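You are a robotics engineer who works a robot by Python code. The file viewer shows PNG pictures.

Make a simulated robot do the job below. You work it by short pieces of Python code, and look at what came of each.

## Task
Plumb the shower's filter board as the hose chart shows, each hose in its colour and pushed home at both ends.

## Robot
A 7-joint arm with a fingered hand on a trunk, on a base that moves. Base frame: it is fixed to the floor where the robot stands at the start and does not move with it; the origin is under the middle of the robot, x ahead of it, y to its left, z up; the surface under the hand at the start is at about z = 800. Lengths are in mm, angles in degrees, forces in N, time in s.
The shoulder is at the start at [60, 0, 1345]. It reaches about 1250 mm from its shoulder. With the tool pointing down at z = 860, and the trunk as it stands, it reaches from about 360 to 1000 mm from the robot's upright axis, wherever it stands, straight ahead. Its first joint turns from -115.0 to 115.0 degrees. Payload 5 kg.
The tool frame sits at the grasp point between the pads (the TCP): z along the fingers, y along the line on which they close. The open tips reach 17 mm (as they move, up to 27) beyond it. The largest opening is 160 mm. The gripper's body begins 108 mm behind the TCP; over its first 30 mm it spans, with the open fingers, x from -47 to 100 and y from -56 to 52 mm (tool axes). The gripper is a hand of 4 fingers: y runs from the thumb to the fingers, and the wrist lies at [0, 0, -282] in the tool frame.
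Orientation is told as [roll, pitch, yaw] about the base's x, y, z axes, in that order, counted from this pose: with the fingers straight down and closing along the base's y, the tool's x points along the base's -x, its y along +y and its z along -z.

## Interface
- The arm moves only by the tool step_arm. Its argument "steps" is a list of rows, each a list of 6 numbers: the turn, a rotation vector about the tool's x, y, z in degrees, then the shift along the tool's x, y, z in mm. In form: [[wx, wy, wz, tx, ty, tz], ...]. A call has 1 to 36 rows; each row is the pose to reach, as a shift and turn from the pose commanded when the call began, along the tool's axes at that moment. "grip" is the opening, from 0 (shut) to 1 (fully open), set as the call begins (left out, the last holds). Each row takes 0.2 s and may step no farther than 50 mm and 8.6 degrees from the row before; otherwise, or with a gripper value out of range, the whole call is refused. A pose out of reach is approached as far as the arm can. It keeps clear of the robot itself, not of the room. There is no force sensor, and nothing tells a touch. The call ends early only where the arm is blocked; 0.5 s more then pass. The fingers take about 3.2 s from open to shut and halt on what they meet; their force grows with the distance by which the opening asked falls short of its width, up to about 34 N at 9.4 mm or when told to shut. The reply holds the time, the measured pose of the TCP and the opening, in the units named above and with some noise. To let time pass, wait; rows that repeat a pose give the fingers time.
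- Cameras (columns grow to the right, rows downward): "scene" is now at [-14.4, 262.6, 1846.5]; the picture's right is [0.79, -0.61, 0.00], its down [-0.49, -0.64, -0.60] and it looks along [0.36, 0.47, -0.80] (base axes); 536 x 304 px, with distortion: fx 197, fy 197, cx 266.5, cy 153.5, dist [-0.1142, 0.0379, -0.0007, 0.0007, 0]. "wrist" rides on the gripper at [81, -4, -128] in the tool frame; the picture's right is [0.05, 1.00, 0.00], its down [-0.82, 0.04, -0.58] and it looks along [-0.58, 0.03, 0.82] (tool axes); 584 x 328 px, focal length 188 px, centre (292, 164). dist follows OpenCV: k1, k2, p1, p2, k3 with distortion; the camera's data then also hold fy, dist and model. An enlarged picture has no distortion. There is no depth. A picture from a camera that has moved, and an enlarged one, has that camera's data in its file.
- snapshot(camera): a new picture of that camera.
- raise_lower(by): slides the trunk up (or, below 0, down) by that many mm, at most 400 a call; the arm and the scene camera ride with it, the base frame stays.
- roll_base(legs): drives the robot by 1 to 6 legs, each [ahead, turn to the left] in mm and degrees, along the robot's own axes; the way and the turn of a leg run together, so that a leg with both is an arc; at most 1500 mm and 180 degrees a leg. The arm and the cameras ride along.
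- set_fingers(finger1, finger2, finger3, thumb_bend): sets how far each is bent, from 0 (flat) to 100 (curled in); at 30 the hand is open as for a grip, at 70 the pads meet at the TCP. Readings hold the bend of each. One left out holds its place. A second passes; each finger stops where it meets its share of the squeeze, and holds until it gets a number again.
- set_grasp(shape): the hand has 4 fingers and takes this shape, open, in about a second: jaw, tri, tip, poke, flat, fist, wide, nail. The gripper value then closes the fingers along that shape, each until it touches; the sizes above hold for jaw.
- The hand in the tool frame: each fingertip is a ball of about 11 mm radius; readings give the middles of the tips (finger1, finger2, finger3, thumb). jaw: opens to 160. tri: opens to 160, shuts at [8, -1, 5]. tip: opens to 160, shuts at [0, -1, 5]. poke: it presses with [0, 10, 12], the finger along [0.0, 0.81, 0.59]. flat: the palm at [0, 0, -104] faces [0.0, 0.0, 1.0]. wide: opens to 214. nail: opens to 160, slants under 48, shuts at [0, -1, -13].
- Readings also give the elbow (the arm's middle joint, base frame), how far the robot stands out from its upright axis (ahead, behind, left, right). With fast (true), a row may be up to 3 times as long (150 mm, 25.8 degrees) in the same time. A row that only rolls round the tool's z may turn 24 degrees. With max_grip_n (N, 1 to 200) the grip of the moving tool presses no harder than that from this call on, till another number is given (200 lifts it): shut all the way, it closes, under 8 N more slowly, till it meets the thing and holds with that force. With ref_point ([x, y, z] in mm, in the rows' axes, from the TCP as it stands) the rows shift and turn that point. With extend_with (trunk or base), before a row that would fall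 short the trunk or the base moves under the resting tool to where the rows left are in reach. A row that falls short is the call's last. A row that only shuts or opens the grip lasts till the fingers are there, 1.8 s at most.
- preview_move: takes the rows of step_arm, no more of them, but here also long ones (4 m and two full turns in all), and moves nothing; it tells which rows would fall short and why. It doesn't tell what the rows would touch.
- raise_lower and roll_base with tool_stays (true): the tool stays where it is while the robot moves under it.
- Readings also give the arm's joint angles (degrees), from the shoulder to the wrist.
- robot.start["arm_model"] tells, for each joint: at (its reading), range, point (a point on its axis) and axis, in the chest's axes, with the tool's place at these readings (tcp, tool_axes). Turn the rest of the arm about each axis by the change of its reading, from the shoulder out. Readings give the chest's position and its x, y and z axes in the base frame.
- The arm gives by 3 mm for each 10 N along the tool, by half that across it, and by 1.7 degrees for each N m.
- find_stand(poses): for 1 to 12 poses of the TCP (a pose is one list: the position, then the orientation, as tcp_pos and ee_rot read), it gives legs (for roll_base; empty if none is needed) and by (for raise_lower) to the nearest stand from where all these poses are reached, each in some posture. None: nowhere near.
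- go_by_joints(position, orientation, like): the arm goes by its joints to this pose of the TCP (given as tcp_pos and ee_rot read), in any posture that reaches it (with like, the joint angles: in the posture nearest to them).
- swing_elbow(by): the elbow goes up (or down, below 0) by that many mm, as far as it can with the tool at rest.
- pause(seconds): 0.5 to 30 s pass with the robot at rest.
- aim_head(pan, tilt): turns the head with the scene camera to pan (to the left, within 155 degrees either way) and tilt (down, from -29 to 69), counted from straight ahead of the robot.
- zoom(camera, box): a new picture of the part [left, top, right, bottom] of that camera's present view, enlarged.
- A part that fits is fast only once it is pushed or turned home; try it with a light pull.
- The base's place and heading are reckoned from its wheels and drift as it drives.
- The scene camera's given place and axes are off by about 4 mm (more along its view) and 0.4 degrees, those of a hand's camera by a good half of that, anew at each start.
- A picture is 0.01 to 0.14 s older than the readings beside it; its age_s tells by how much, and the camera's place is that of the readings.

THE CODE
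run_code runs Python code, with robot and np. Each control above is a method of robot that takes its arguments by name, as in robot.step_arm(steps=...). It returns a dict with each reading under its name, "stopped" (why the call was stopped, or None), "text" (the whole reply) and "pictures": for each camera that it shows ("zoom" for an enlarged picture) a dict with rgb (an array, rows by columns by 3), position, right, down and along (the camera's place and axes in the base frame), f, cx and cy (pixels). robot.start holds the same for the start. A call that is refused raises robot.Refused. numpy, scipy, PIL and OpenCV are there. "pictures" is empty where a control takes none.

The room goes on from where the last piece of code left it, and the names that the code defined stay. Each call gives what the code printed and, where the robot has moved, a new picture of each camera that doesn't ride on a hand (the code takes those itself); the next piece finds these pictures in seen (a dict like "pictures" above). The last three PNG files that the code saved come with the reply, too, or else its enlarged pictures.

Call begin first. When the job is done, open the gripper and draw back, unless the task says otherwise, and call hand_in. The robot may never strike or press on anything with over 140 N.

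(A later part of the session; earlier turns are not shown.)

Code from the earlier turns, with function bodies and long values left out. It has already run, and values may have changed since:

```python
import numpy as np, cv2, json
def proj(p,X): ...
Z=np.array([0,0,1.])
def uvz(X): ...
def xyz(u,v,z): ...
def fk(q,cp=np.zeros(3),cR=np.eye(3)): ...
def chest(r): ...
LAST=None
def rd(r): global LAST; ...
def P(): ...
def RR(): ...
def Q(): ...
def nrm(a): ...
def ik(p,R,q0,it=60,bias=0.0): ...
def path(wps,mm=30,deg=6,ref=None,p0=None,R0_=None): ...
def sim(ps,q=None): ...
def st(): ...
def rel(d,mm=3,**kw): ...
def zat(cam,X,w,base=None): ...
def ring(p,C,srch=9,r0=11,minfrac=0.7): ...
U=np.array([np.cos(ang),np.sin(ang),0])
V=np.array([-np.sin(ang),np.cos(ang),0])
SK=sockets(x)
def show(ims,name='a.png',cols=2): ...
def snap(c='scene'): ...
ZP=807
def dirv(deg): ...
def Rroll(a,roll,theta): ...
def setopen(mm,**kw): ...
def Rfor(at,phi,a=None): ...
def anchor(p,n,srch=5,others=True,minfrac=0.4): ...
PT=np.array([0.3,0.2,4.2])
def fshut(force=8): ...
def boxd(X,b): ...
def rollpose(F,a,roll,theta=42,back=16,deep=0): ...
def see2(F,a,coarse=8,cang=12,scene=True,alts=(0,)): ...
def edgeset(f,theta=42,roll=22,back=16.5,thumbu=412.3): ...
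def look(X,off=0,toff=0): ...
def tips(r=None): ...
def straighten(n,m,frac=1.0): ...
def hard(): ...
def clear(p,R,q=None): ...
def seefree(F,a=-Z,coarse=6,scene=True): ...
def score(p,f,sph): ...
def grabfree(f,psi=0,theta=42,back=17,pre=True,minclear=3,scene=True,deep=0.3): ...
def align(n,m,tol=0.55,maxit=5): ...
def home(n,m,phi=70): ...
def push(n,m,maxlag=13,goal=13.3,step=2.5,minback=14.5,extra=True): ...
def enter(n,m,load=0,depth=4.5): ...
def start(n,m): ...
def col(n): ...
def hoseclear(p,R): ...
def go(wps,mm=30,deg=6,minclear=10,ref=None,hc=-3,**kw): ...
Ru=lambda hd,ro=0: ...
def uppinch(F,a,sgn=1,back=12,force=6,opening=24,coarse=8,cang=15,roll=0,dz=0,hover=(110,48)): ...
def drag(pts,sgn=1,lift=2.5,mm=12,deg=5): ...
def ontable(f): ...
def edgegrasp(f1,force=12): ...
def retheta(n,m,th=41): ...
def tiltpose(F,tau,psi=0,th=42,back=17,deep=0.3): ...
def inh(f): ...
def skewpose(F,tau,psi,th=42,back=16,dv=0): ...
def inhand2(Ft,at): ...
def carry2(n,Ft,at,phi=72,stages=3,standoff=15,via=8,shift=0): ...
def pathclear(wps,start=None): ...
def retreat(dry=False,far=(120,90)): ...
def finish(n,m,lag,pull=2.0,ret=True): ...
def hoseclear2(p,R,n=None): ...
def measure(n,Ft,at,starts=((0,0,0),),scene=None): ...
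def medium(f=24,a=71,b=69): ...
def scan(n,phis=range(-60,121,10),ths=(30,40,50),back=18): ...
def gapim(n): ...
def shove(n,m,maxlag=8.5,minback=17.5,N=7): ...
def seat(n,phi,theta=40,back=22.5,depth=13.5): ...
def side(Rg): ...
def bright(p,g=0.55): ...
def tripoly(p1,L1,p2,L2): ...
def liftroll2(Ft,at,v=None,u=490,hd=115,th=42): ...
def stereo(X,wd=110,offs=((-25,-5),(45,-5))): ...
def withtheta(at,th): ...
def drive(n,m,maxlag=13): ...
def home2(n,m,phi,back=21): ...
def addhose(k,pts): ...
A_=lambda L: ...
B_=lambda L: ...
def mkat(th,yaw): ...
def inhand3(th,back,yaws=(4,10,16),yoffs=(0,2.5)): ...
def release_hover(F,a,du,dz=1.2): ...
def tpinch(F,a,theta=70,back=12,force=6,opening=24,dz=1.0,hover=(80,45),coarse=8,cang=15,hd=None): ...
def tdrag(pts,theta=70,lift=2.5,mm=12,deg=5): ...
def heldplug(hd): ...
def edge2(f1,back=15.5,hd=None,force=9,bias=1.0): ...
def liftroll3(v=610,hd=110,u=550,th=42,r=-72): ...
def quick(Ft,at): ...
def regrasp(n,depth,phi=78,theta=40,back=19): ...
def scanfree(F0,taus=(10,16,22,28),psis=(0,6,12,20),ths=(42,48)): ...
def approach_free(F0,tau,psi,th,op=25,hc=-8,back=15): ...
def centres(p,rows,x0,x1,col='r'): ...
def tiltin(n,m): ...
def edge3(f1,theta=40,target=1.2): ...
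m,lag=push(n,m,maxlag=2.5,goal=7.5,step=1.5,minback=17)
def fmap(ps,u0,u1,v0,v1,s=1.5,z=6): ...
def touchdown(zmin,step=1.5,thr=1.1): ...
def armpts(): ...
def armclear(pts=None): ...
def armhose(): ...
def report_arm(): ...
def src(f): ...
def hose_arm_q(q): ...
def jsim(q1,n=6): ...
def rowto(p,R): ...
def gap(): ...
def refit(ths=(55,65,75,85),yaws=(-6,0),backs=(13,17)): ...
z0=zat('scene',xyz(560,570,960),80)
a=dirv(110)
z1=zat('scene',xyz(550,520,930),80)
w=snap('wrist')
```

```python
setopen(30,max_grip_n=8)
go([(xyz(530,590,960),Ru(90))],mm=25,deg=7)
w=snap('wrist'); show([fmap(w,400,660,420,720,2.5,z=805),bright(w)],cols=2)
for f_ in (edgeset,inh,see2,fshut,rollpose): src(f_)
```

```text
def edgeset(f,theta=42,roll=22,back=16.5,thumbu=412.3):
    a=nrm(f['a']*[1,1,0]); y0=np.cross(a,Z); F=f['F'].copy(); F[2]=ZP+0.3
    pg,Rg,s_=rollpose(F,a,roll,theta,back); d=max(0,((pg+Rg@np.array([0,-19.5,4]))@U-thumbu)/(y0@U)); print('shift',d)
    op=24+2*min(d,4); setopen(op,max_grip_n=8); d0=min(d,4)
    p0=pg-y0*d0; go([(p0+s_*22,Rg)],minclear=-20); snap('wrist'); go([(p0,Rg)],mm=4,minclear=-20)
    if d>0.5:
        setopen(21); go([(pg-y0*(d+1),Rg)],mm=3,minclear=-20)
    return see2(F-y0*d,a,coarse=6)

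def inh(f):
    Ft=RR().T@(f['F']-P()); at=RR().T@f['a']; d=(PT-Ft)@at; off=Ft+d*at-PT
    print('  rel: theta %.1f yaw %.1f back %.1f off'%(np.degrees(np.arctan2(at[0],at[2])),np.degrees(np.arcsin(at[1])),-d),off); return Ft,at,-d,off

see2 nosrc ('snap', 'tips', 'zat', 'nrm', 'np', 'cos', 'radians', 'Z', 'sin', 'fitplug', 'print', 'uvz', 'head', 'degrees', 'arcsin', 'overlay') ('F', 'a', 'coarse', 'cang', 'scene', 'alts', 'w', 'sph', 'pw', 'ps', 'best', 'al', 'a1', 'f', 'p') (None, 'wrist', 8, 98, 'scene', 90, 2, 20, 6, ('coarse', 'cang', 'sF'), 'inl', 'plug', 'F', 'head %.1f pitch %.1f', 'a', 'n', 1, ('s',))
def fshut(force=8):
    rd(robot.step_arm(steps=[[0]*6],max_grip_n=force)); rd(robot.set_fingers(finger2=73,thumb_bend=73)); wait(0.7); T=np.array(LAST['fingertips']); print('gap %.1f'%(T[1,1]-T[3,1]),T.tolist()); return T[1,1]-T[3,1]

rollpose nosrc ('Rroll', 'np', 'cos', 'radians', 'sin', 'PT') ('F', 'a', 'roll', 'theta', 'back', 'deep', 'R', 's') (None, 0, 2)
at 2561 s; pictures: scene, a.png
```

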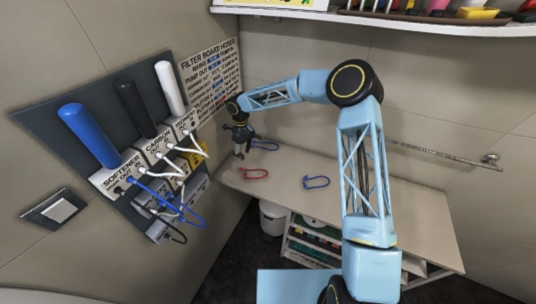

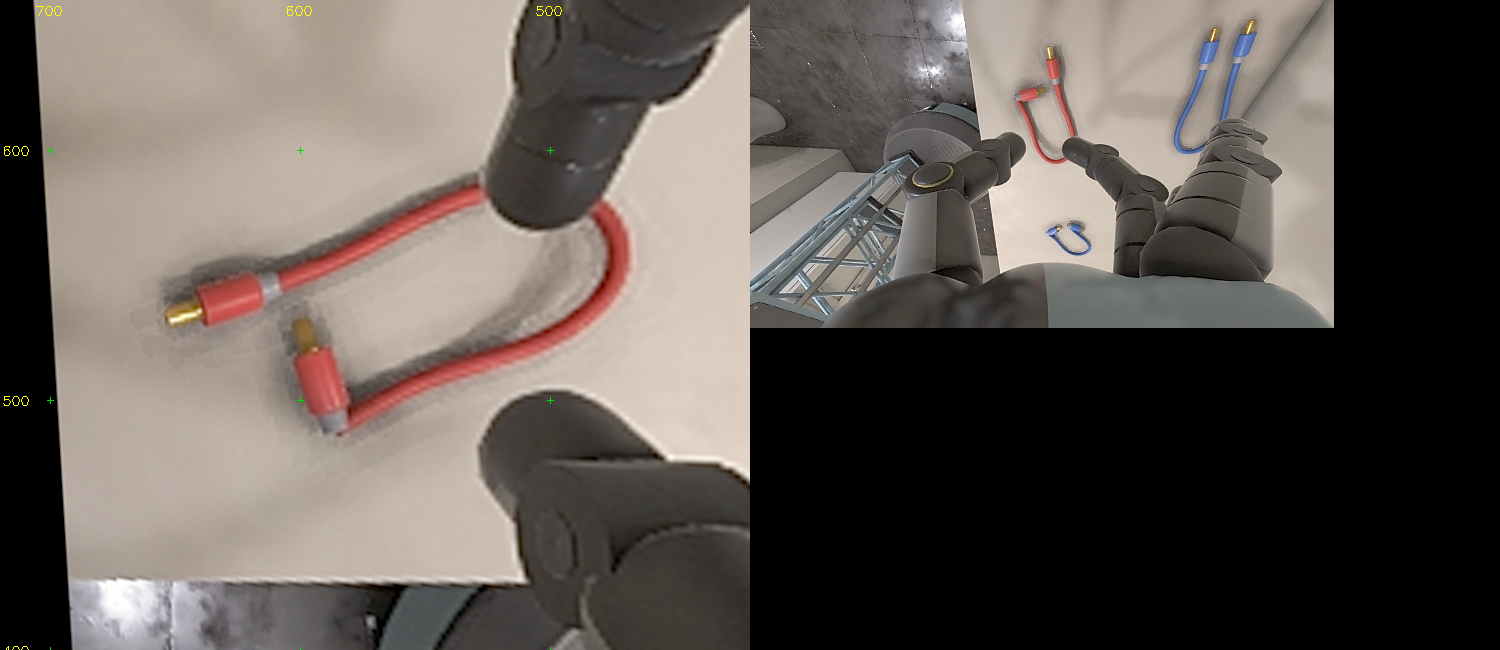

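```python
ims=uppinch(xyz(519,595,ZP),dirv(15),sgn=1,hover=(80,48),dz=0.8,back=11)
show(ims)
```

```text
plug [520.23 596.13 810.86] head 17.0 pitch -0.0 sc 0.74
uvz [507.84 591.93 818.4 ] q [ -6.4  53.8  30.7  92.6 -36.4  43.8 150.9] elbow [ 410.87  261.78 1408.7 ] open 24.1 stop None t 2568.5
gap 32.5 [[29.8, 125.0, -15.3], [-0.1, 16.9, 6.2], [-29.9, 125.4, -14.1], [0.1, -15.6, 4.2]]
at 2572 s; pictures: scene, a.png
```

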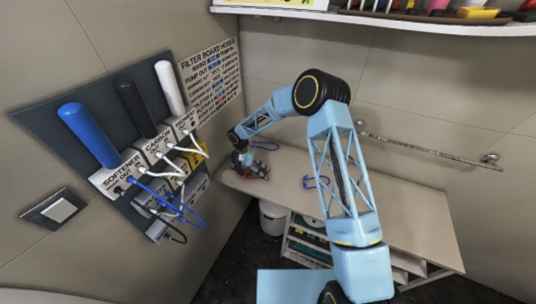

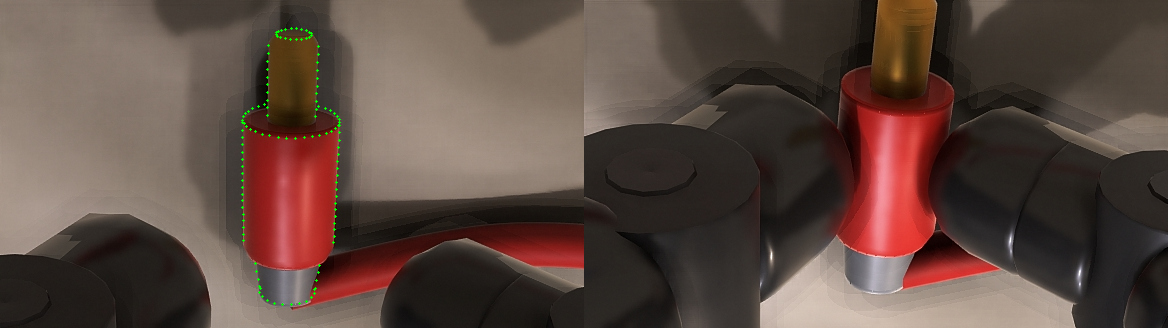

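```python
drag([(499,599,45),(485,605,80),(465,611,110),(442,622,118),(429,630,114)],sgn=1,lift=1.5)
f,ims=heldplug(114); show(ims)
```

```text
gap 32.8
uvz [427.98 630.48 821.8 ] q [ -1.8  60.5  49.2  95.  -56.4  52.8  74. ] elbow [ 443.63  252.17 1364.1 ] open 129.8 stop None t 2577.0
[425.2  640.73 809.64] 114.18000710985761 0.8181818181818182 [-0.41  0.91 -0.05]
at 2578 s; pictures: scene, a.png
```

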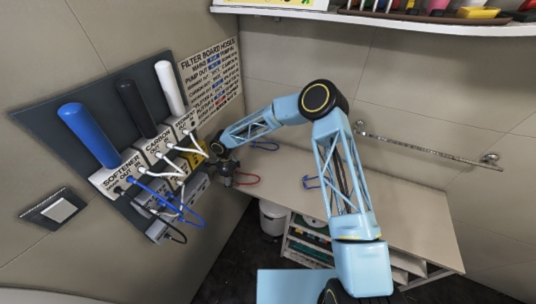

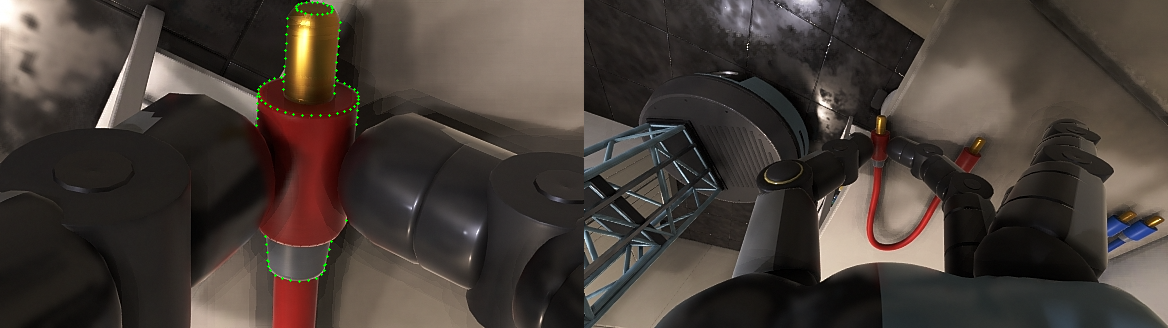

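```python
f1,ims=release_hover(f['F'].copy(),f['a'],-2.3,dz=1.0)
f2,ims=edgeset(dict(f1),theta=40,back=15,thumbu=413.3)
f2,ims=see2(f2['F'],f2['a'],coarse=3,scene=False); Ft,at,b,off=inh(f2)
th=np.arctan2(at[0],at[2]); sv=np.array([np.cos(th),0,-np.sin(th)]); print('deep',-off@sv)
T=np.array(LAST['fingertips']); print('tips',uvz(P()+RR()@T[1]),uvz(P()+RR()@T[3]),'PT',uvz(P()+RR()@PT),'plug at pinch',uvz(f2['F']-f2['a']*b))
show(list(ims)+[bright(zat('scene',f2['F'],25))])
```

```text
uvz [412.37 615.37 851.2 ] q [ -7.8  46.4  14.5 121.9 -59.7 -36.2  68.6] elbow [ 380.36  241.47 1457.7 ] open 23.9 stop None t 2584.2
plug [420.39 636.82 805.66] head 124.3 pitch -9.3 56 59
shift 0.8142103613897853
plug [415.22 632.76 804.6 ] head 134.9 pitch -15.6 109 112
plug [415.22 632.84 804.44] head 135.0 pitch -15.5 79 82
  rel: theta 29.2 yaw -15.4 back 14.1 off [ 1.49 -0.51 -0.99]
deep -1.781997728801913
tips [441.33 635.52 813.17] [408.38 611.91 797.6 ] PT [425.88 623.72 806.75] plug at pinch [424.82 623.23 808.2 ]
at 2590 s; pictures: scene, a.png
```

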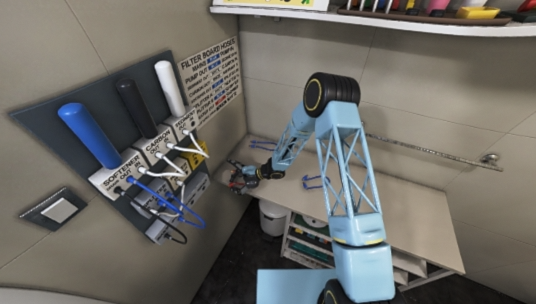

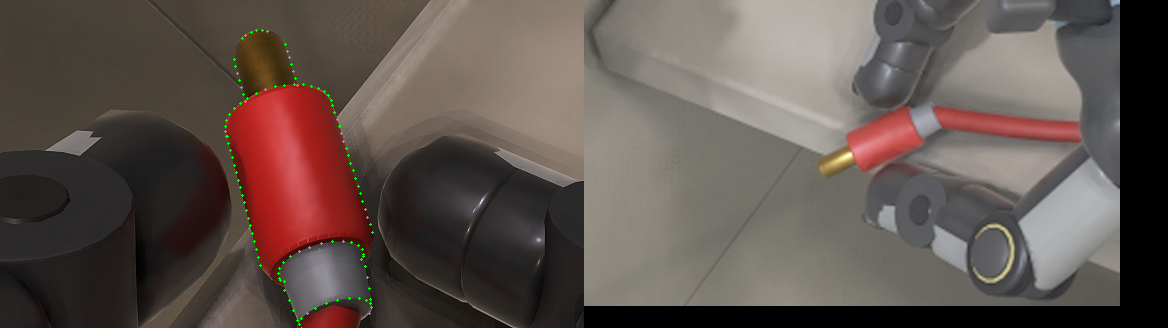

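```python
def matchpose(f,theta=40,back=15,deep=1.0,roll=20):
    a=nrm(f['a']); Rg=Rroll(a,roll,theta); th=np.radians(theta); sv=np.array([np.cos(th),0,-np.sin(th)])
    c=f['F']-a*back+Rg@sv*deep
    return c-Rg@PT,Rg
ims=[]
for k in range(2):
    f2,im=see2(f2['F'],f2['a'],coarse=4,scene=False); ims+=list(im); Ft,at,b,off=inh(f2)
    pg,Rg=matchpose(f2,deep=0.8); T=np.array(LAST['fingertips'])
    print('finger tip to',uvz(pg+Rg@T[1]),'thumb',uvz(pg+Rg@T[3]))
    if np.linalg.norm(pg-P())>12: raise Exception('far')
    zf=(pg+Rg@T[1])[2]
    if zf<811: pg=pg+Z*(811-zf)
    go([(pg,Rg)],mm=3,deg=5,minclear=-25,ref=PT)
f2,im=see2(f2['F'],f2['a'],coarse=3,scene=False); ims+=list(im); Ft,at,b,off=inh(f2)
th=np.arctan2(at[0],at[2]); sv=np.array([np.cos(th),0,-np.sin(th)]); print('deep',-off@sv)
if abs(-off@sv-0.8)<2.0:
    fshut(10); Ft,at,dp,sc,im=quick(Ft,at); ims.append(im)
show(ims)
```

```text
plug [415.24 632.65 804.82] head 134.7 pitch -15.6 83 91
  rel: theta 29.0 yaw -15.3 back 13.8 off [ 1.83 -0.56 -1.19]
finger tip to [437.25 637.96 814.75] thumb [411.34 605.73 801.53]
plug [416.45 633.33 803.45] head 135.0 pitch -15.1 82 87
  rel: theta 40.4 yaw -0.1 back 16.5 off [-1.08 -0.25  0.92]
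finger tip to [438.49 638.69 813.27] thumb [412.67 606.41 800.01]
plug [416.32 632.85 804.1 ] head 134.9 pitch -15.5 90 94
  rel: theta 39.7 yaw -0.3 back 14.3 off [-0.37  0.31  0.31]
deep 0.47886620197291174
gap 34.3 [[29.8, 123.6, -15.1], [-0.2, 17.5, 6.3], [-29.6, 123.7, -14.5], [0.3, -16.8, 4.5]]
t 2595.6 theta 40.2 yaw -0.4 back 15.0 deep 1.59 y 1.8 gap 34.3 sc 0.93
at 2596 s; pictures: scene, a.png
```

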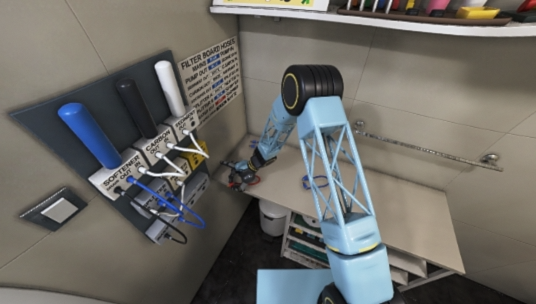

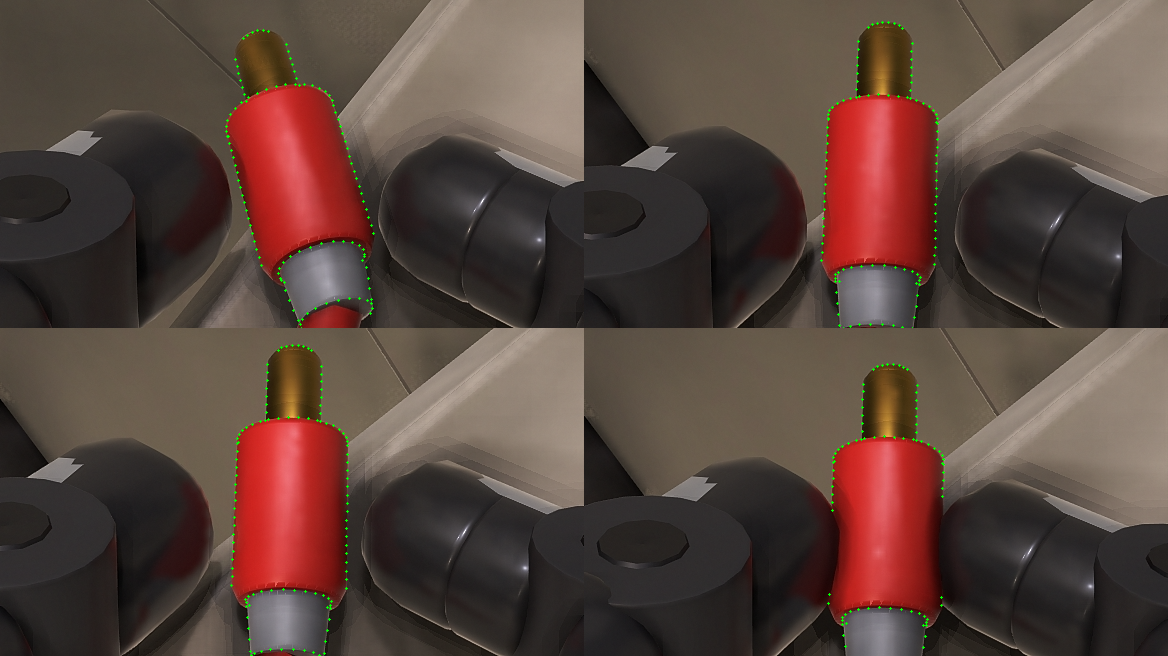

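```python
def liftstaged(Ft,at,v=610,hd=110,u=520,th=42,r=-80):
    a=dirv(hd); v0=P()@V; ims=[]
    stages=[[(P()+Z*8,RR()),(xyz(470,(v0+v)/2,848),Rroll(a,5,th))],[(xyz(u-15,v,900),Rroll(a,-28,th)),(xyz(u,v,945),Rroll(a,-62,th))],[(xyz(u,v,990),Rroll(a,r,th)),(xyz(u,v,1050),Rroll(a,r,th))]]
    for wps in stages:
        go(wps,mm=22,deg=8,minclear=-20)
        Ft,at,dp,sc,im=quick(Ft,at)
        if sc<0.62: Ft,at,dp,sc,im=refit(ths=(50,62,75),yaws=(-3,),backs=(15,))
        ims.append(im)
        if gap()<32.5: print('SLIPPING'); break
    return Ft,at,dp,sc,ims
Ft,at,dp,sc,ims=liftstaged(Ft,at); show(ims+[snap('wrist')])
```

```text
t 2597.9 theta 40.8 yaw -1.1 back 15.1 deep 1.86 y 2.6 gap 34.3 sc 0.92
clock: 2600.4
tcp_pos: [355.9, 711.3, 920.4]
ee_rot: [-53.3, 33.4, -93.3]
opening: 129.9
shape: fingers
bend: [2.0, 66.0, 2.0, 69.0]
fingertips: [[29.5, 125.6, -15.1], [0.2, 18.9, 6.7], [-30.2, 124.9, -14.5], [-0.3, -15.4, 4.1]]
joint angles: [-34.8, 65.6, -41.9, 82.2, -94.1, -102.0, 172.5]
elbow: [217.5, 474.6, 1320.9]
out of reach, approached as far as the arm can: row 8 (row 8: joint 7 at its end (1 is at the shoulder); short by 9.0 mm and 6.0 degrees)
joints allow a turn about the tool's z of: [0.0, -340.0]
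trunk travel left (down, up): [-499.0, 491.0]
robot x, y, heading: [1.7, 0.2, 37.7]
stands out: [891.0, 310.0, 374.0, 350.0]
chest position: [1.7, 0.4, 1145.0]
chest axes: [[0.7935, 0.6086, -0.0001], [-0.6086, 0.7935, 0.0], [0.0, 0.0, 1.0]]
head pan, tilt: [0.2, 44.4]
Traceback (most recent call last):
  File "code327", line 11, in <module>
    Ft,at,dp,sc,ims=liftstaged(Ft,at); show(ims+[snap('wrist')])
                    ~~~~~~~~~~^^^^^^^
  File "code327", line 5, in liftstaged
    go(wps,mm=22,deg=8,minclear=-20)
    ~~^^^^^^^^^^^^^^^^^^^^^^^^^^^^^^
  File "code114", line 18, in go
    return _go(wps,mm,deg,minclear,ref,**kw)
Exception: stopped/short None
at 2601 s; pictures: scene, 4943_zoom.png
```

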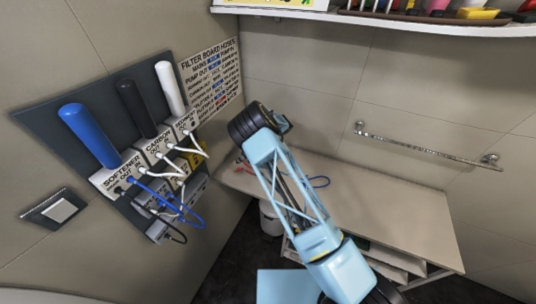

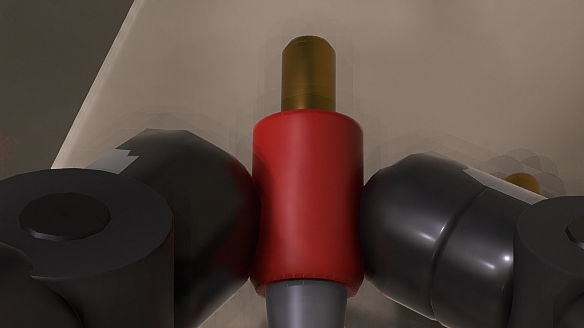

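```python
Ft,at,dp,sc,im=quick(Ft,at); report_arm()
a=dirv(110)
for wps in ([(xyz(505,610,895),Rroll(a,-28,42))],[(xyz(505,610,895),Rroll(a,-28,42)),(xyz(480,612,855),Rroll(a,5,42))],[(xyz(505,610,895),Rroll(a,-28,42)),(xyz(480,612,855),Rroll(a,5,42)),(xyz(480,612,855),Rroll(a,22,42))]):
    out=sim(path(wps,22,8)); print(np.round(out[0]),out[1:])
show([im,bright(snap('scene'))])
```

```text
t 2601.2 theta 41.5 yaw -2.0 back 15.5 deep 3.01 y 2.9 gap 34.3 sc 0.82
[511. 609. 919.] elbow [ 323.  410. 1322.] hose 97 {'table': 205, 'wall': 246, 'trolley': 274, 'bin': 524, 'row3': 201} None
[-38.  62. -42.  90. -92. -91. 158.] (np.float64(7.220010567513223e-05), (14.4, 'table', 15))
[-45.  56. -40. 110. -74. -70. 119.] (np.float64(7.220010567513223e-05), (14.4, 'table', 15))
[-48.  55. -39. 117. -58. -67.  97.] (np.float64(7.220010567513223e-05), (14.4, 'table', 15))
at 2601 s; pictures: scene, a.png
```

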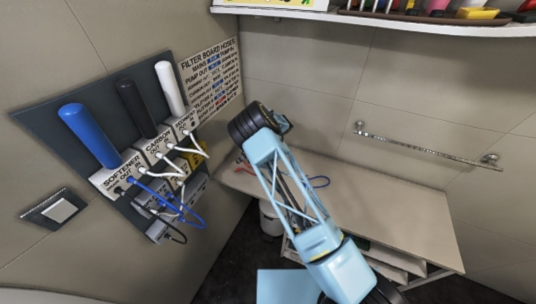

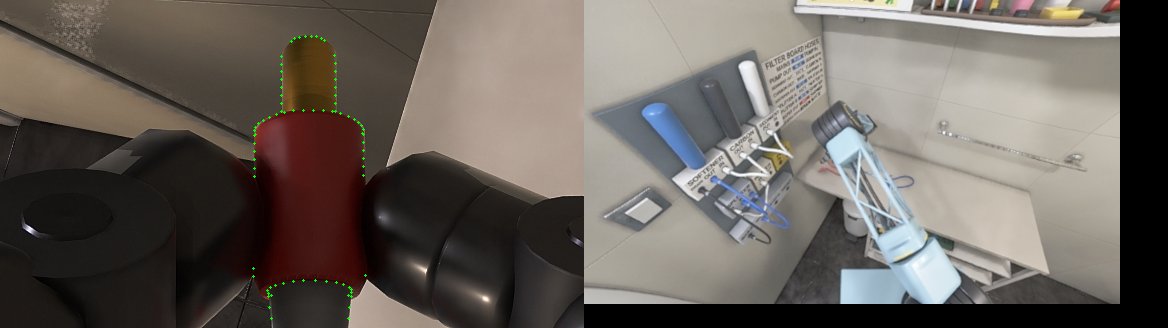

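```python
def jsim2(q0,q1,n=9):
    for t in np.linspace(0,1,n):
        q=q0+(q1-q0)*t; p,R,pts,_=fk(q,*chest(LAST)); A=uvz(pts)
        print(np.round(uvz(p)),'z',np.round(uvz(R[:,2]),2),'y',np.round(uvz(R[:,1]),2),'elb',np.round(A[3]),hose_arm_q(q),clear(p,R,q))
q0=np.array(LAST['joint angles'],float)
for tgt,Rt in (((500,580,1000),Rroll(a,-45,42)),):
    for like in ([14,47,57,90,-43,66,56],[17,55,50,110,-43,10,40]):
        q1=ik(xyz(*tgt),Rt,np.array(like,float))[0]; print(np.round(q1)); jsim2(q0,q1)
```

```text
[31. 76. 72. 87. -8. 62. 49.]
[512. 609. 919.] z [-0.67  0.55 -0.5 ] y [ 0.7   0.25 -0.67] elb [ 323.  410. 1322.] 97 (15.3, 'table', 15)
[578. 660. 844.] z [-0.41  0.78 -0.47] y [ 0.88  0.2  -0.43] elb [ 372.  379. 1306.] 131 (-26.1, 'table', 15)
[649. 682. 787.] z [-0.09  0.88 -0.47] y [ 0.97 -0.03 -0.24] elb [ 417.  341. 1292.] 177 (-29.5, 'table', 6)
[704. 673. 737.] z [ 0.18  0.83 -0.53] y [ 0.95 -0.29 -0.13] elb [ 455.  297. 1280.] 229 (-48.0, 'table', 21)
[719. 648. 697.] z [ 0.28  0.69 -0.67] y [ 0.89 -0.46 -0.1 ] elb [ 487.  248. 1271.] 276 (-70.2, 'table', 21)
[686. 627. 684.] z [ 0.18  0.56 -0.81] y [ 0.85 -0.5  -0.16] elb [ 513.  194. 1263.] 310 (-64.1, 'table', 21)
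[622. 621. 725.] z [-0.09  0.52 -0.85] y [ 0.85 -0.41 -0.34] elb [ 532.  136. 1259.] 331 (-26.9, 'table', 4)
[552. 616. 834.] z [-0.41  0.54 -0.73] y [ 0.8  -0.17 -0.57] elb [ 543.   74. 1256.] 347 (-27.3, 'table', 18)
[ 500.  580. 1000.] z [-0.7   0.54 -0.47] y [ 0.66  0.24 -0.71] elb [ 545.    8. 1254.] 370 (88.0, 'back', 24)
[31. 76. 73. 87. -9. 62. 49.]
[512. 609. 919.] z [-0.67  0.55 -0.5 ] y [ 0.7   0.25 -0.67] elb [ 323.  410. 1322.] 97 (15.3, 'table', 15)
[577. 659. 843.] z [-0.41  0.78 -0.47] y [ 0.88  0.2  -0.43] elb [ 373.  379. 1305.] 131 (-24.6, 'table', 15)
[647. 682. 785.] z [-0.09  0.88 -0.47] y [ 0.97 -0.03 -0.24] elb [ 417.  341. 1291.] 177 (-31.6, 'table', 8)
[701. 674. 734.] z [ 0.17  0.83 -0.54] y [ 0.95 -0.28 -0.13] elb [ 455.  297. 1278.] 229 (-50.5, 'table', 21)
[715. 649. 694.] z [ 0.28  0.69 -0.67] y [ 0.89 -0.45 -0.1 ] elb [ 488.  248. 1268.] 276 (-72.7, 'table', 21)
[683. 629. 682.] z [ 0.17  0.57 -0.81] y [ 0.85 -0.5  -0.17] elb [ 514.  194. 1261.] 310 (-66.1, 'table', 21)
[619. 623. 724.] z [-0.09  0.52 -0.85] y [ 0.84 -0.41 -0.34] elb [ 533.  135. 1256.] 331 (-27.6, 'table', 4)
[550. 617. 833.] z [-0.42  0.54 -0.73] y [ 0.8  -0.16 -0.58] elb [ 544.   73. 1252.] 347 (-27.8, 'table', 18)
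[ 500.  580. 1000.] z [-0.7   0.54 -0.47] y [ 0.66  0.24 -0.71] elb [ 546.    7. 1250.] 370 (87.9, 'back', 24)
at 2601 s; pictures: none, as the robot has not moved
```

```python
go([(xyz(510,610,895),Rroll(a,-28,42))],mm=15,deg=6,minclear=-5); st()
r=robot.swing_elbow(by=200); rd(r); st()
go([(xyz(500,612,860),Rroll(a,5,42))],mm=15,deg=6,minclear=-5); st()
Ft,at,dp,sc,im=quick(Ft,at); report_arm(); show([im])
```

```text
uvz [508.19 610.75 894.7 ] q [-38.5  63.6 -43.6  89.4 -90.8 -92.9 158.5] elbow [ 294.93  419.99 1336.7 ] open 129.9 stop None t 2602.1
uvz [509.22 611.22 894.5 ] q [ -15.7   54.2   -7.7   89.3 -114.1  -70.2  163.7] elbow [ 390.82  296.86 1401.8 ] open 129.9 stop None t 2604.5
uvz [499.31 612.75 859.2 ] q [-14.4  47.9  -1.3 107.4 -91.4 -44.6 117.1] elbow [ 367.51  270.93 1447.1 ] open 129.9 stop None t 2606.2
t 2606.7 theta 41.2 yaw -1.7 back 15.3 deep 2.40 y 3.0 gap 34.3 sc 0.90
[499. 612. 859.] elbow [ 368.  273. 1447.] hose 211 {'table': 193, 'wall': 292, 'trolley': 246, 'bin': 512, 'row3': 269} None
at 2607 s; pictures: scene, a.png
```

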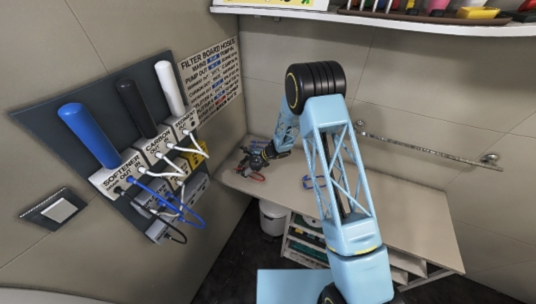

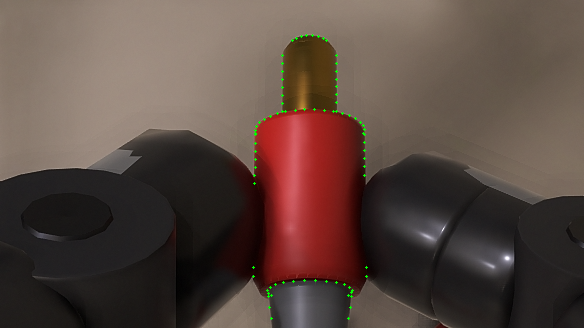

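```python
go([(xyz(478,612,855),Rroll(a,22,42))],mm=15,deg=6,minclear=-5); st()
if LAST['joint angles'][2]>1:
    r=robot.swing_elbow(by=-20); rd(r); st()
    if LAST['joint angles'][2]>15:
        r=robot.swing_elbow(by=-60); rd(r); st()
wps=[(xyz(480,612,860),Rroll(a,5,42)),(xyz(505,610,900),Rroll(a,-28,42)),(xyz(520,610,945),Rroll(a,-62,42)),(xyz(520,610,1000),Rroll(a,-75,42))]
for k in range(1,5):
    out=sim(path(wps[:k],22,8)); print(np.round(out[0]),out[1:])
```

```text
uvz [479.34 613.47 856.4 ] q [-16.3  46.    0.2 117.1 -63.9 -42.3  80.8] elbow [ 351.1  277.6 1461.6] open 129.9 stop None t 2608.0
[-12.  47.   3. 110. -90. -42. 115.] (np.float64(2.1713544918688196e-05), (34.2, 'table', 11))
[ -16.   53.   -7.   90. -114.  -70.  164.] (np.float64(8.024929021707406e-05), (19.5, 'table', 15))
[ -28.   69.  -36.   72.  -96. -113.  172.] (np.float64(0.34415433847519195), (14.4, 'table', 15))
[ -23.   67.  -28.   68.  -98. -115.  172.] (np.float64(0.6031045643821519), (14.4, 'table', 15))
at 2608 s; pictures: scene
```

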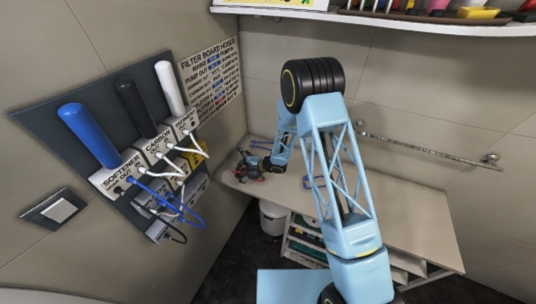

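```python
r=robot.swing_elbow(by=-12); rd(r); st()
if LAST['joint angles'][2]>5:
    r=robot.swing_elbow(by=-70); rd(r); st()
for k in range(1,5):
    out=sim(path(wps[:k],22,8)); print(np.round(out[0]),out[1:])
```

```text
uvz [479.29 613.28 856.1 ] q [-30.1  47.6 -16.3 117.1 -62.6 -52.1  87.4] elbow [ 301.37  339.64 1450.  ] open 129.9 stop None t 2609.4
[-26.  48. -14. 110. -84. -52. 116.] (np.float64(1.671050970216911e-05), (34.0, 'table', 11))
[ -23.   55.  -18.   90. -107.  -76.  161.] (np.float64(6.274214611327952e-05), (19.5, 'table', 15))
[ -28.   69.  -35.   71.  -96. -113.  172.] (np.float64(0.34732547818134535), (14.4, 'table', 15))
[ -23.   68.  -28.   67.  -98. -115.  172.] (np.float64(0.6057734218599156), (14.4, 'table', 15))
at 2609 s; pictures: scene
```

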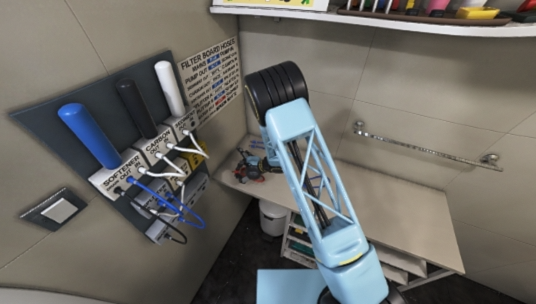

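```python
r=robot.swing_elbow(by=60); rd(r); st()
for name,w_ in dict(p70=[(xyz(480,612,860),Rroll(a,15,70))],p90=[(xyz(480,612,860),Rroll(a,15,90))],r45=[(xyz(480,612,860),Rroll(a,45,42))],left=[(xyz(445,620,860),Rroll(a,22,42))],h80=[(xyz(480,612,860),Rroll(dirv(80),22,42))],h135=[(xyz(480,612,860),Rroll(dirv(135),22,42))],back=[(xyz(480,540,860),Rroll(a,22,42))]).items():
    out=sim(path(w_,22,8)); print(name,np.round(out[0]),out[1:])
```

```text
uvz [478.63 611.79 854.8 ] q [-24.8  46.7 -10.  117.2 -63.1 -48.2  84.8] elbow [ 318.44  316.69 1457.5 ] open 129.9 stop None t 2610.2
p70 [ -37.   41.  -14.  111. -105.  -19.  140.] (np.float64(0.00010217469017063352), (30.5, 'table', 11))
p90 [ -72.   58.  -55.  103. -118.  -39.  172.] (np.float64(0.00030603514115890295), (23.5, 'row2', 22))
r45 [-31.  49. -13. 124. -38. -61.  51.] (np.float64(7.94218479692029e-06), (26.5, 'table', 4))
left [-27.  45.  -9. 120. -59. -48.  82.] (np.float64(3.6417324444267138e-06), (32.1, 'table', 11))
h80 [-37.  44. -12. 125. -17. -43.  76.] (np.float64(7.281406056900754e-06), (30.8, 'table', 11))
h135 [-21.  51. -11. 104. -95. -59.  94.] (np.float64(9.115326182384825e-06), (30.8, 'table', 11))
back [-21.  45. -12. 123. -66. -53.  81.] (np.float64(5.389559613684778e-06), (30.8, 'table', 11))
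at 2610 s; pictures: scene
```

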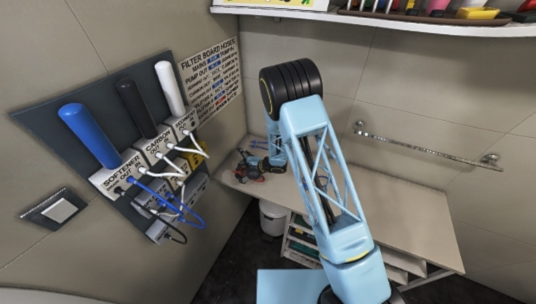

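```python
for hd0,r0 in ((80,22),(90,25),(85,15),(95,30)):
    wps=[(xyz(480,612,862),Rroll(dirv(hd0),r0,42)),(xyz(480,612,862),Rroll(dirv(hd0),r0,85)),(xyz(490,610,875),Rroll(dirv(100),-10,75)),(xyz(505,610,905),Rroll(a,-32,55)),(xyz(520,610,945),Rroll(a,-62,42)),(xyz(520,610,1000),Rroll(a,-75,42))]
    print(hd0,r0)
    for k in range(1,7):
        out=sim(path(wps[:k],22,6)); print('  ',np.round(out[0]),round(out[1][0],2),out[1][1])
```

```text
80 22
Traceback (most recent call last):
  File "code334", line 5, in <module>
    out=sim(path(wps[:k],22,6)); print('  ',np.round(out[0]),round(out[1][0],2),out[1][1])
                                                                   ~~~~~~^^^
IndexError: invalid index to scalar variable.
at 2610 s; pictures: none, as the robot has not moved
```

```python
for hd0,r0 in ((80,22),(90,25),(75,15),(95,30)):
    wps=[(xyz(480,612,862),Rroll(dirv(hd0),r0,42)),(xyz(480,612,862),Rroll(dirv(hd0),r0,85)),(xyz(490,610,875),Rroll(dirv(100),-10,75)),(xyz(505,610,905),Rroll(a,-32,55)),(xyz(520,610,945),Rroll(a,-62,42)),(xyz(520,610,1000),Rroll(a,-75,42))]
    print(hd0,r0)
    for k in range(1,7):
        out=sim(path(wps[:k],22,6)); print('  ',np.round(out[0]),round(float(out[1]),2),out[2])
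```

```text
80 22
   [-38.  44. -12. 125. -18. -42.  76.] 0.0 (30.9, 'table', 11)
   [-56.  46. -25. 103.  -5.  22.  77.] 0.0 (22.8, 'row2', 22)
   [-10.  47.  18.  94.   8.  40.  32.] 0.0 (22.8, 'row2', 22)
   [ 6. 59. 31. 82. 20. 61. 18.] 0.0 (22.8, 'row2', 22)
   [10. 69. 35. 71. 32. 80. 32.] 0.0 (16.4, 'table', 15)
   [11. 70. 37. 68. 35. 88. 44.] 0.0 (16.4, 'table', 15)
90 25
   [-34.  44. -12. 125. -29. -45.  74.] 0.0 (31.1, 'table', 11)
   [-56.  45. -24. 107. -13.  16.  76.] 0.0 (21.6, 'row2', 22)
   [-7. 48. 23. 94.  2. 40. 36.] 0.0 (20.9, 'row2', 22)
   [ 9. 60. 37. 82. 14. 60. 22.] 0.0 (20.9, 'row2', 22)
   [13. 71. 41. 71. 27. 78. 35.] 0.0 (16.4, 'table', 15)
   [13. 72. 42. 68. 31. 87. 47.] 0.0 (16.4, 'table', 15)
75 15
   [-36.  43. -10. 125. -19. -39.  84.] 0.0 (31.1, 'table', 11)
   [-42.  43.  -9. 101. -14.  28.  86.] 0.0 (31.1, 'table', 11)
   [-4. 49. 27. 94. -3. 40. 40.] 0.0 (31.1, 'table', 11)
   [11. 62. 41. 82.  9. 59. 25.] 0.0 (23.6, 'table', 15)
   [15. 73. 45. 71. 23. 77. 37.] 0.0 (16.4, 'table', 15)
   [15. 73. 46. 68. 28. 85. 49.] 0.0 (16.4, 'table', 15)
95 30
   [-33.  45. -12. 125. -31. -49.  68.] 0.0 (31.0, 'table', 11)
   [-64.  47. -33. 110.  -5.   9.  66.] 0.0 (28.5, 'row2', 22)
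   [-10.  47.  18.  94.   7.  40.  32.] 0.0 (22.2, 'row2', 22)
   [ 6. 59. 32. 82. 19. 61. 18.] 0.0 (22.2, 'row2', 22)
   [11. 69. 36. 71. 31. 80. 32.] 0.0 (16.4, 'table', 15)
   [11. 70. 38. 68. 35. 88. 44.] 0.0 (16.4, 'table', 15)
at 2610 s; pictures: none, as the robot has not moved
```

```python
wps=[(xyz(480,612,862),Rroll(dirv(75),15,42)),(xyz(480,612,862),Rroll(dirv(75),15,82)),(xyz(490,610,880),Rroll(dirv(100),-10,72)),(xyz(505,610,915),Rroll(a,-32,55)),(xyz(520,610,958),Rroll(a,-62,42)),(xyz(520,610,1050),Rroll(a,-80,42))]
ims=[]
for k,wp in enumerate(wps):
    go([wp],mm=18,deg=7,minclear=3); st()
    if k in (1,3,5):
        Ft,at,dp,sc,im=quick(Ft,at); ims.append(im)
    if gap()<32.5: print('SLIP'); break
    if k==1 and LAST['joint angles'][5]<5: print('not flipped'); break
show(ims+[snap('wrist')])
```

```text
uvz [480.63 611.11 861.4 ] q [-36.6  43.  -11.3 124.9 -19.4 -39.3  85.2] elbow [ 243.84  341.46 1480.2 ] open 129.8 stop None t 2611.9
uvz [478.51 613.46 862.6 ] q [-41.5  42.4  -8.9 103.2 -16.   23.8  87.3] elbow [ 211.17  359.28 1480.7 ] open 129.8 stop None t 2613.6
t 2614.2 theta 41.4 yaw -1.7 back 15.4 deep 2.37 y 3.0 gap 34.3 sc 0.94
uvz [490.77 609.22 882.1 ] q [-4.2 47.2 24.6 95.4  4.2 37.5 33.7] elbow [ 394.23  227.6  1457.  ] open 129.8 stop None t 2615.8
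uvz [505.62 608.58 914.  ] q [ 9.1 59.7 36.8 81.9 14.7 60.7 21.6] elbow [ 483.16  165.31 1367.6 ] open 129.8 stop None t 2617.2
t 2617.9 theta 41.1 yaw -2.1 back 15.5 deep 2.38 y 3.0 gap 34.3 sc 0.92
uvz [520.88 611.85 957.6 ] q [12.4 69.6 39.6 71.4 28.3 79.1 35. ] elbow [ 522.62  149.68 1287.1 ] open 129.8 stop None t 2620.0
uvz [ 519.73  609.14 1052.8 ] q [12.8 68.4 41.4 68.7 36.2 89.9 50.9] elbow [ 516.59  147.21 1298.1 ] open 129.8 stop None t 2622.6
t 2623.4 theta 42.3 yaw -2.6 back 15.4 deep 2.38 y 3.1 gap 34.3 sc 0.83
at 2626 s; pictures: scene, a.png
```

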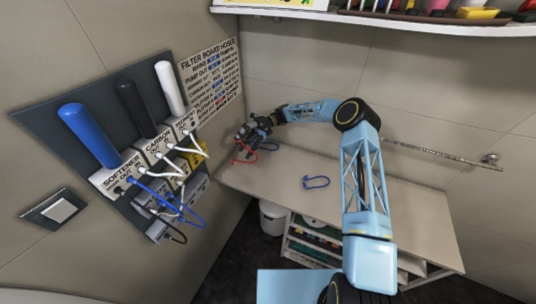

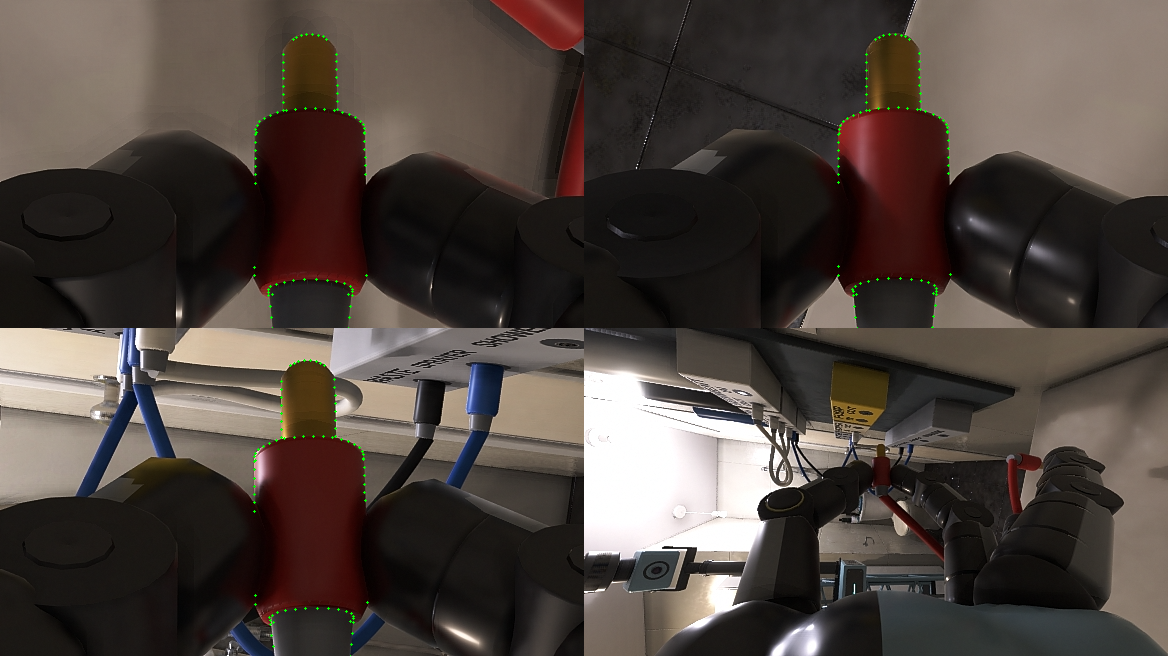

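```python
n='HEAT_OUT'; phi=74
Rg=Rfor(at,phi); tipt=Ft+at*14
pT=SK[n]-V*10-Rg@tipt
wps=[(pT+U*130-V*40,Rg),(pT+U*30-V*25,Rg),(pT,Rg)]
print(sim(path(wps,20,6))[1:],hoseclear(pT,Rg),clear(pT+V*24,Rg))
go(wps,mm=16,deg=5,minclear=0); st()
Ft,at,dp,sc,im=quick(Ft,at)
m=measure(n,Ft,at); show(m['ims']+[im,bright(snap('wrist'))])
```

```text
(np.float64(1.519185730681027e-05), (23.2, 'row2', 13)) (30.7, 'w1', 6, 11) (-0.8, 'row2', 13)
uvz [ 261.49  655.66 1055.1 ] q [ 19.4  54.6  55.6 117.2  64.1  39.6  25.8] elbow [ 471.74   91.96 1415.2 ] open 129.7 stop None t 2632.0
t 2632.9 theta 43.0 yaw -2.6 back 16.0 deep 3.52 y 3.1 gap 34.3 sc 0.87
Traceback (most recent call last):
  File "code337", line 8, in <module>
    m=measure(n,Ft,at); show(m['ims']+[im,bright(snap('wrist'))])
  File "code150", line 5, in measure
    pw2,iw=anchor(pw,n); is_=None; ps2=None
           ~~~~~~^^^^^^
KeyError: 'save'
at 2635 s; pictures: scene, 4984_zoom.png, 4986_zoom.png
```

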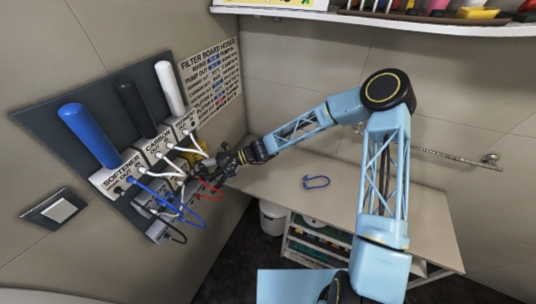

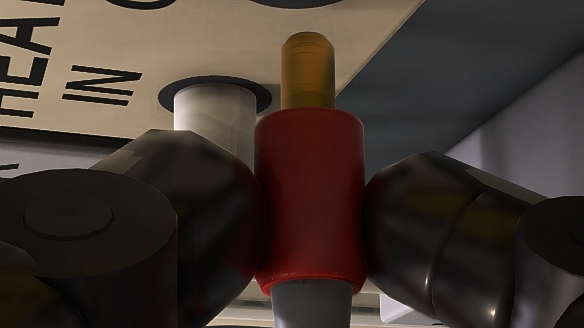

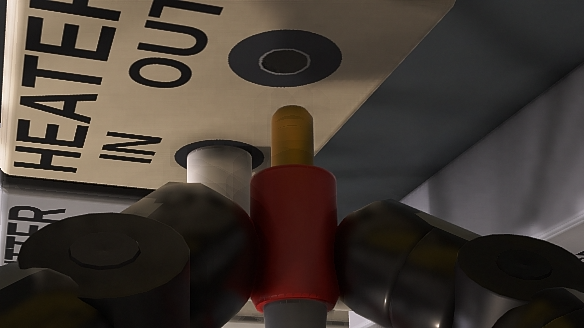

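```python
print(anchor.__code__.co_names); names=list(SK.keys()); print(names)
m=measure(n,Ft,at); show(m['ims'])
```

```text
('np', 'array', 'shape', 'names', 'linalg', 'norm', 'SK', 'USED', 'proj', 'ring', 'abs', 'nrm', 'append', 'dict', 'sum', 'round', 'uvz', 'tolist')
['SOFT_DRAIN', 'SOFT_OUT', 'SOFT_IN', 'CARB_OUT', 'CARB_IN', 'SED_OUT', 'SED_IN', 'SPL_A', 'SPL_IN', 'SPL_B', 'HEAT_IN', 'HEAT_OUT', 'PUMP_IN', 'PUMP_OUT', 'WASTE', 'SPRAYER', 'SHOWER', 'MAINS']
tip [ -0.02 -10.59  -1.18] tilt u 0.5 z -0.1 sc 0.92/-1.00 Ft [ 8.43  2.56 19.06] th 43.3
at 2635 s; pictures: a.png
```

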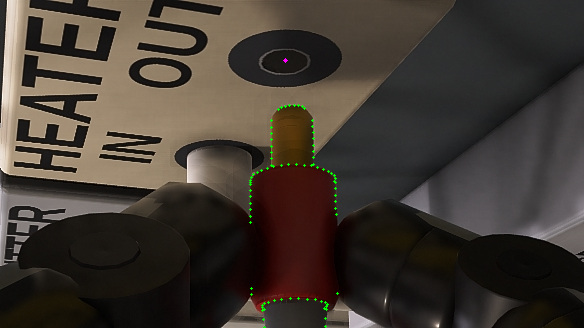

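```python
m=start(n,m); print(gap()); show(m['ims']+[gapim(n)])
```

```text
tip [-1.17 -2.3  -0.18] tilt u 0.6 z -0.2 sc 0.85/-1.00 Ft [ 8.52  2.61 18.84] th 43.3  
tip [ 0.49 -1.92  1.21] tilt u 0.2 z 0.1 sc 0.89/-1.00 Ft [ 8.4   2.64 19.13] th 43.5  
tip [-0.2  -2.27 -0.07] tilt u 0.2 z -0.4 sc 0.88/-1.00 Ft [ 8.38  2.63 19.16] th 43.4  
tip [1.19 1.07 0.16] tilt u -0.1 z 0.3 sc 0.97/-1.00 Ft [ 8.44  2.76 17.73] th 43.3  
tip [-0.76 -0.11 -0.98] tilt u 0.4 z 0.4 sc 0.91/-1.00 Ft [ 8.55  2.7  18.76] th 43.7  
tip [0.68 0.1  0.93] tilt u -0.4 z 0.2 sc 0.92/-1.00 Ft [ 8.65  2.73 18.3 ] th 42.9  
tip [-0.37  1.54  0.36] tilt u 0.3 z 0.8 sc 0.92/-1.00 Ft [ 8.14  2.67 17.08] th 43.8  
tip [0.54 1.26 0.61] tilt u 2.6 z 3.3 sc 0.95/-1.00 Ft [ 5.84  2.57 15.14] th 46.7  
Traceback (most recent call last):
  File "code339", line 1, in <module>
    m=start(n,m); print(gap()); show(m['ims']+[gapim(n)])
  File "code112", line 17, in start
    correct(m,n,2.5); m=measure(n,m['Ft'],m['at']); return enter(n,m)
                                                           ~~~~~^^^^^
  File "code112", line 14, in enter
    show(m['ims']); raise Exception('not started')
                    ^^^^^^^^^^^^^^^^^^^^^^^^^^^^^^
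Exception: not started
at 2651 s; pictures: scene, a.png
```

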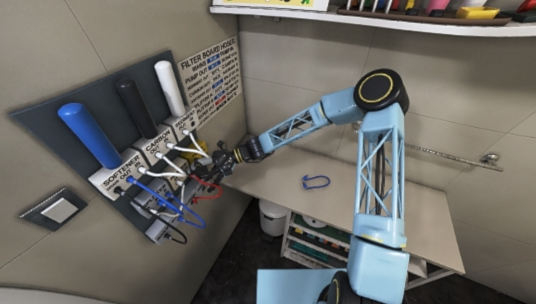

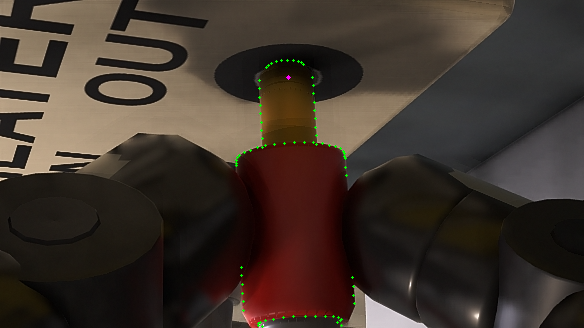

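```python
rel(-V*6,mm=2); print(gap())
Ft,at,dp,sc,im=quick(np.array([5.84,2.57,15.14]),mkat(46,-2))
look(SK[n])
m=measure(n,Ft,at,scene=True); show(m['ims']+[im,bright(zat('scene',SK[n]-V*10,30))])
```

```text
33.6
t 2652.5 theta 48.0 yaw -4.9 back 11.8 deep 4.08 y 3.4 gap 33.5 sc 0.90
tip [ 1.59 -2.76  1.13] tilt u 4.0 z 3.5 sc 0.91/0.21 Ft [ 6.62  2.59 15.2 ] th 48.0  NO-SRING
at 2654 s; pictures: scene, a.png
```

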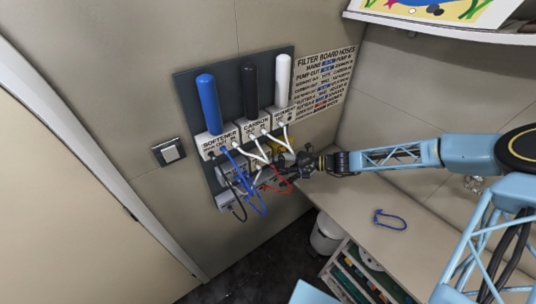

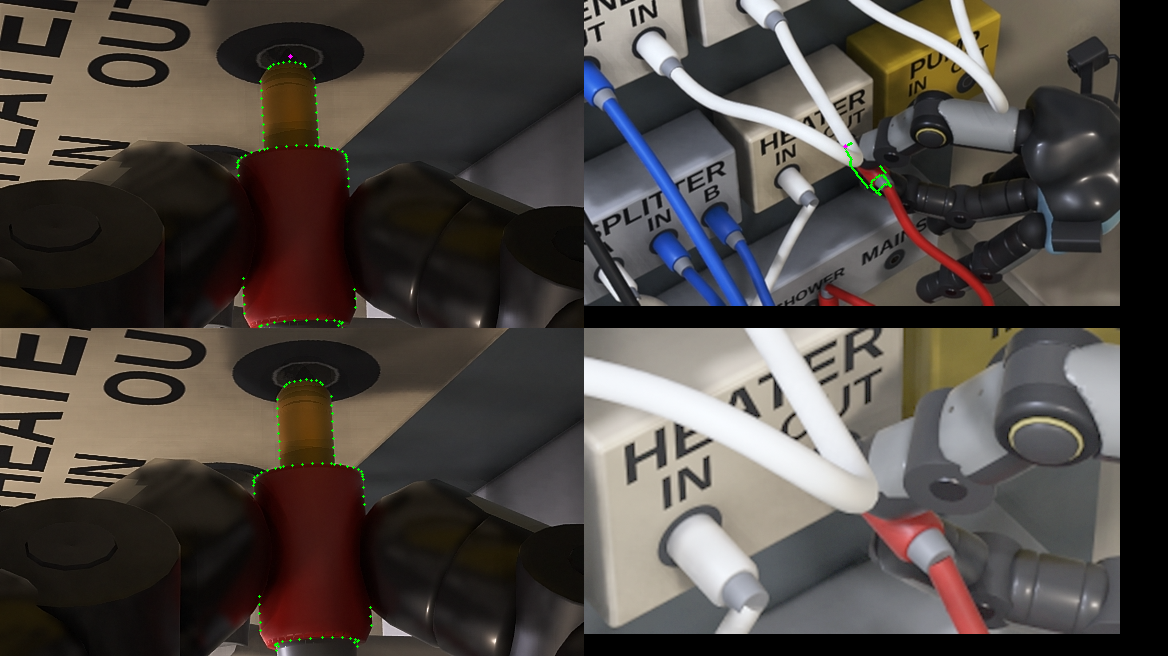

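```python
def pnp(ns,show_=True):
    w=snap('wrist'); obs=[]; ims=[]
    for k in ns:
        px=proj(w,SK[k]); px=np.ravel(px)
        if not(15<px[0]<570 and 12<px[1]<316): print(k,'out',px); continue
        d=np.linalg.norm(SK[k]-w['position'])
        p=zat('wrist',SK[k],max(50,188*60/d),w); out=ring(p,SK[k],srch=6,minfrac=0.5)
        print(k,'dist %.0f'%d,out if out is None else [np.round(x,2) for x in out] if isinstance(out,tuple) else uvz(out-SK[k])); ims.append(p); obs.append((k,p,out))
    return obs,ims
obs,ims=pnp(['HEAT_OUT','PUMP_IN','PUMP_OUT','MAINS','SHOWER','SED_IN']); show(ims)
```

```text
Traceback (most recent call last):
  File "code341", line 10, in <module>
    obs,ims=pnp(['HEAT_OUT','PUMP_IN','PUMP_OUT','MAINS','SHOWER','SED_IN']); show(ims)
            ~~~^^^^^^^^^^^^^^^^^^^^^^^^^^^^^^^^^^^^^^^^^^^^^^^^^^^^^^^^^^^^^
  File "code341", line 8, in pnp
    print(k,'dist %.0f'%d,out if out is None else [np.round(x,2) for x in out] if isinstance(out,tuple) else uvz(out-SK[k])); ims.append(p); obs.append((k,p,out))
                                                                                                                 ~~~^~~~~~
TypeError: unsupported operand type(s) for -: 'dict' and 'float'
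at 2654 s; pictures: 5038_zoom.png
```

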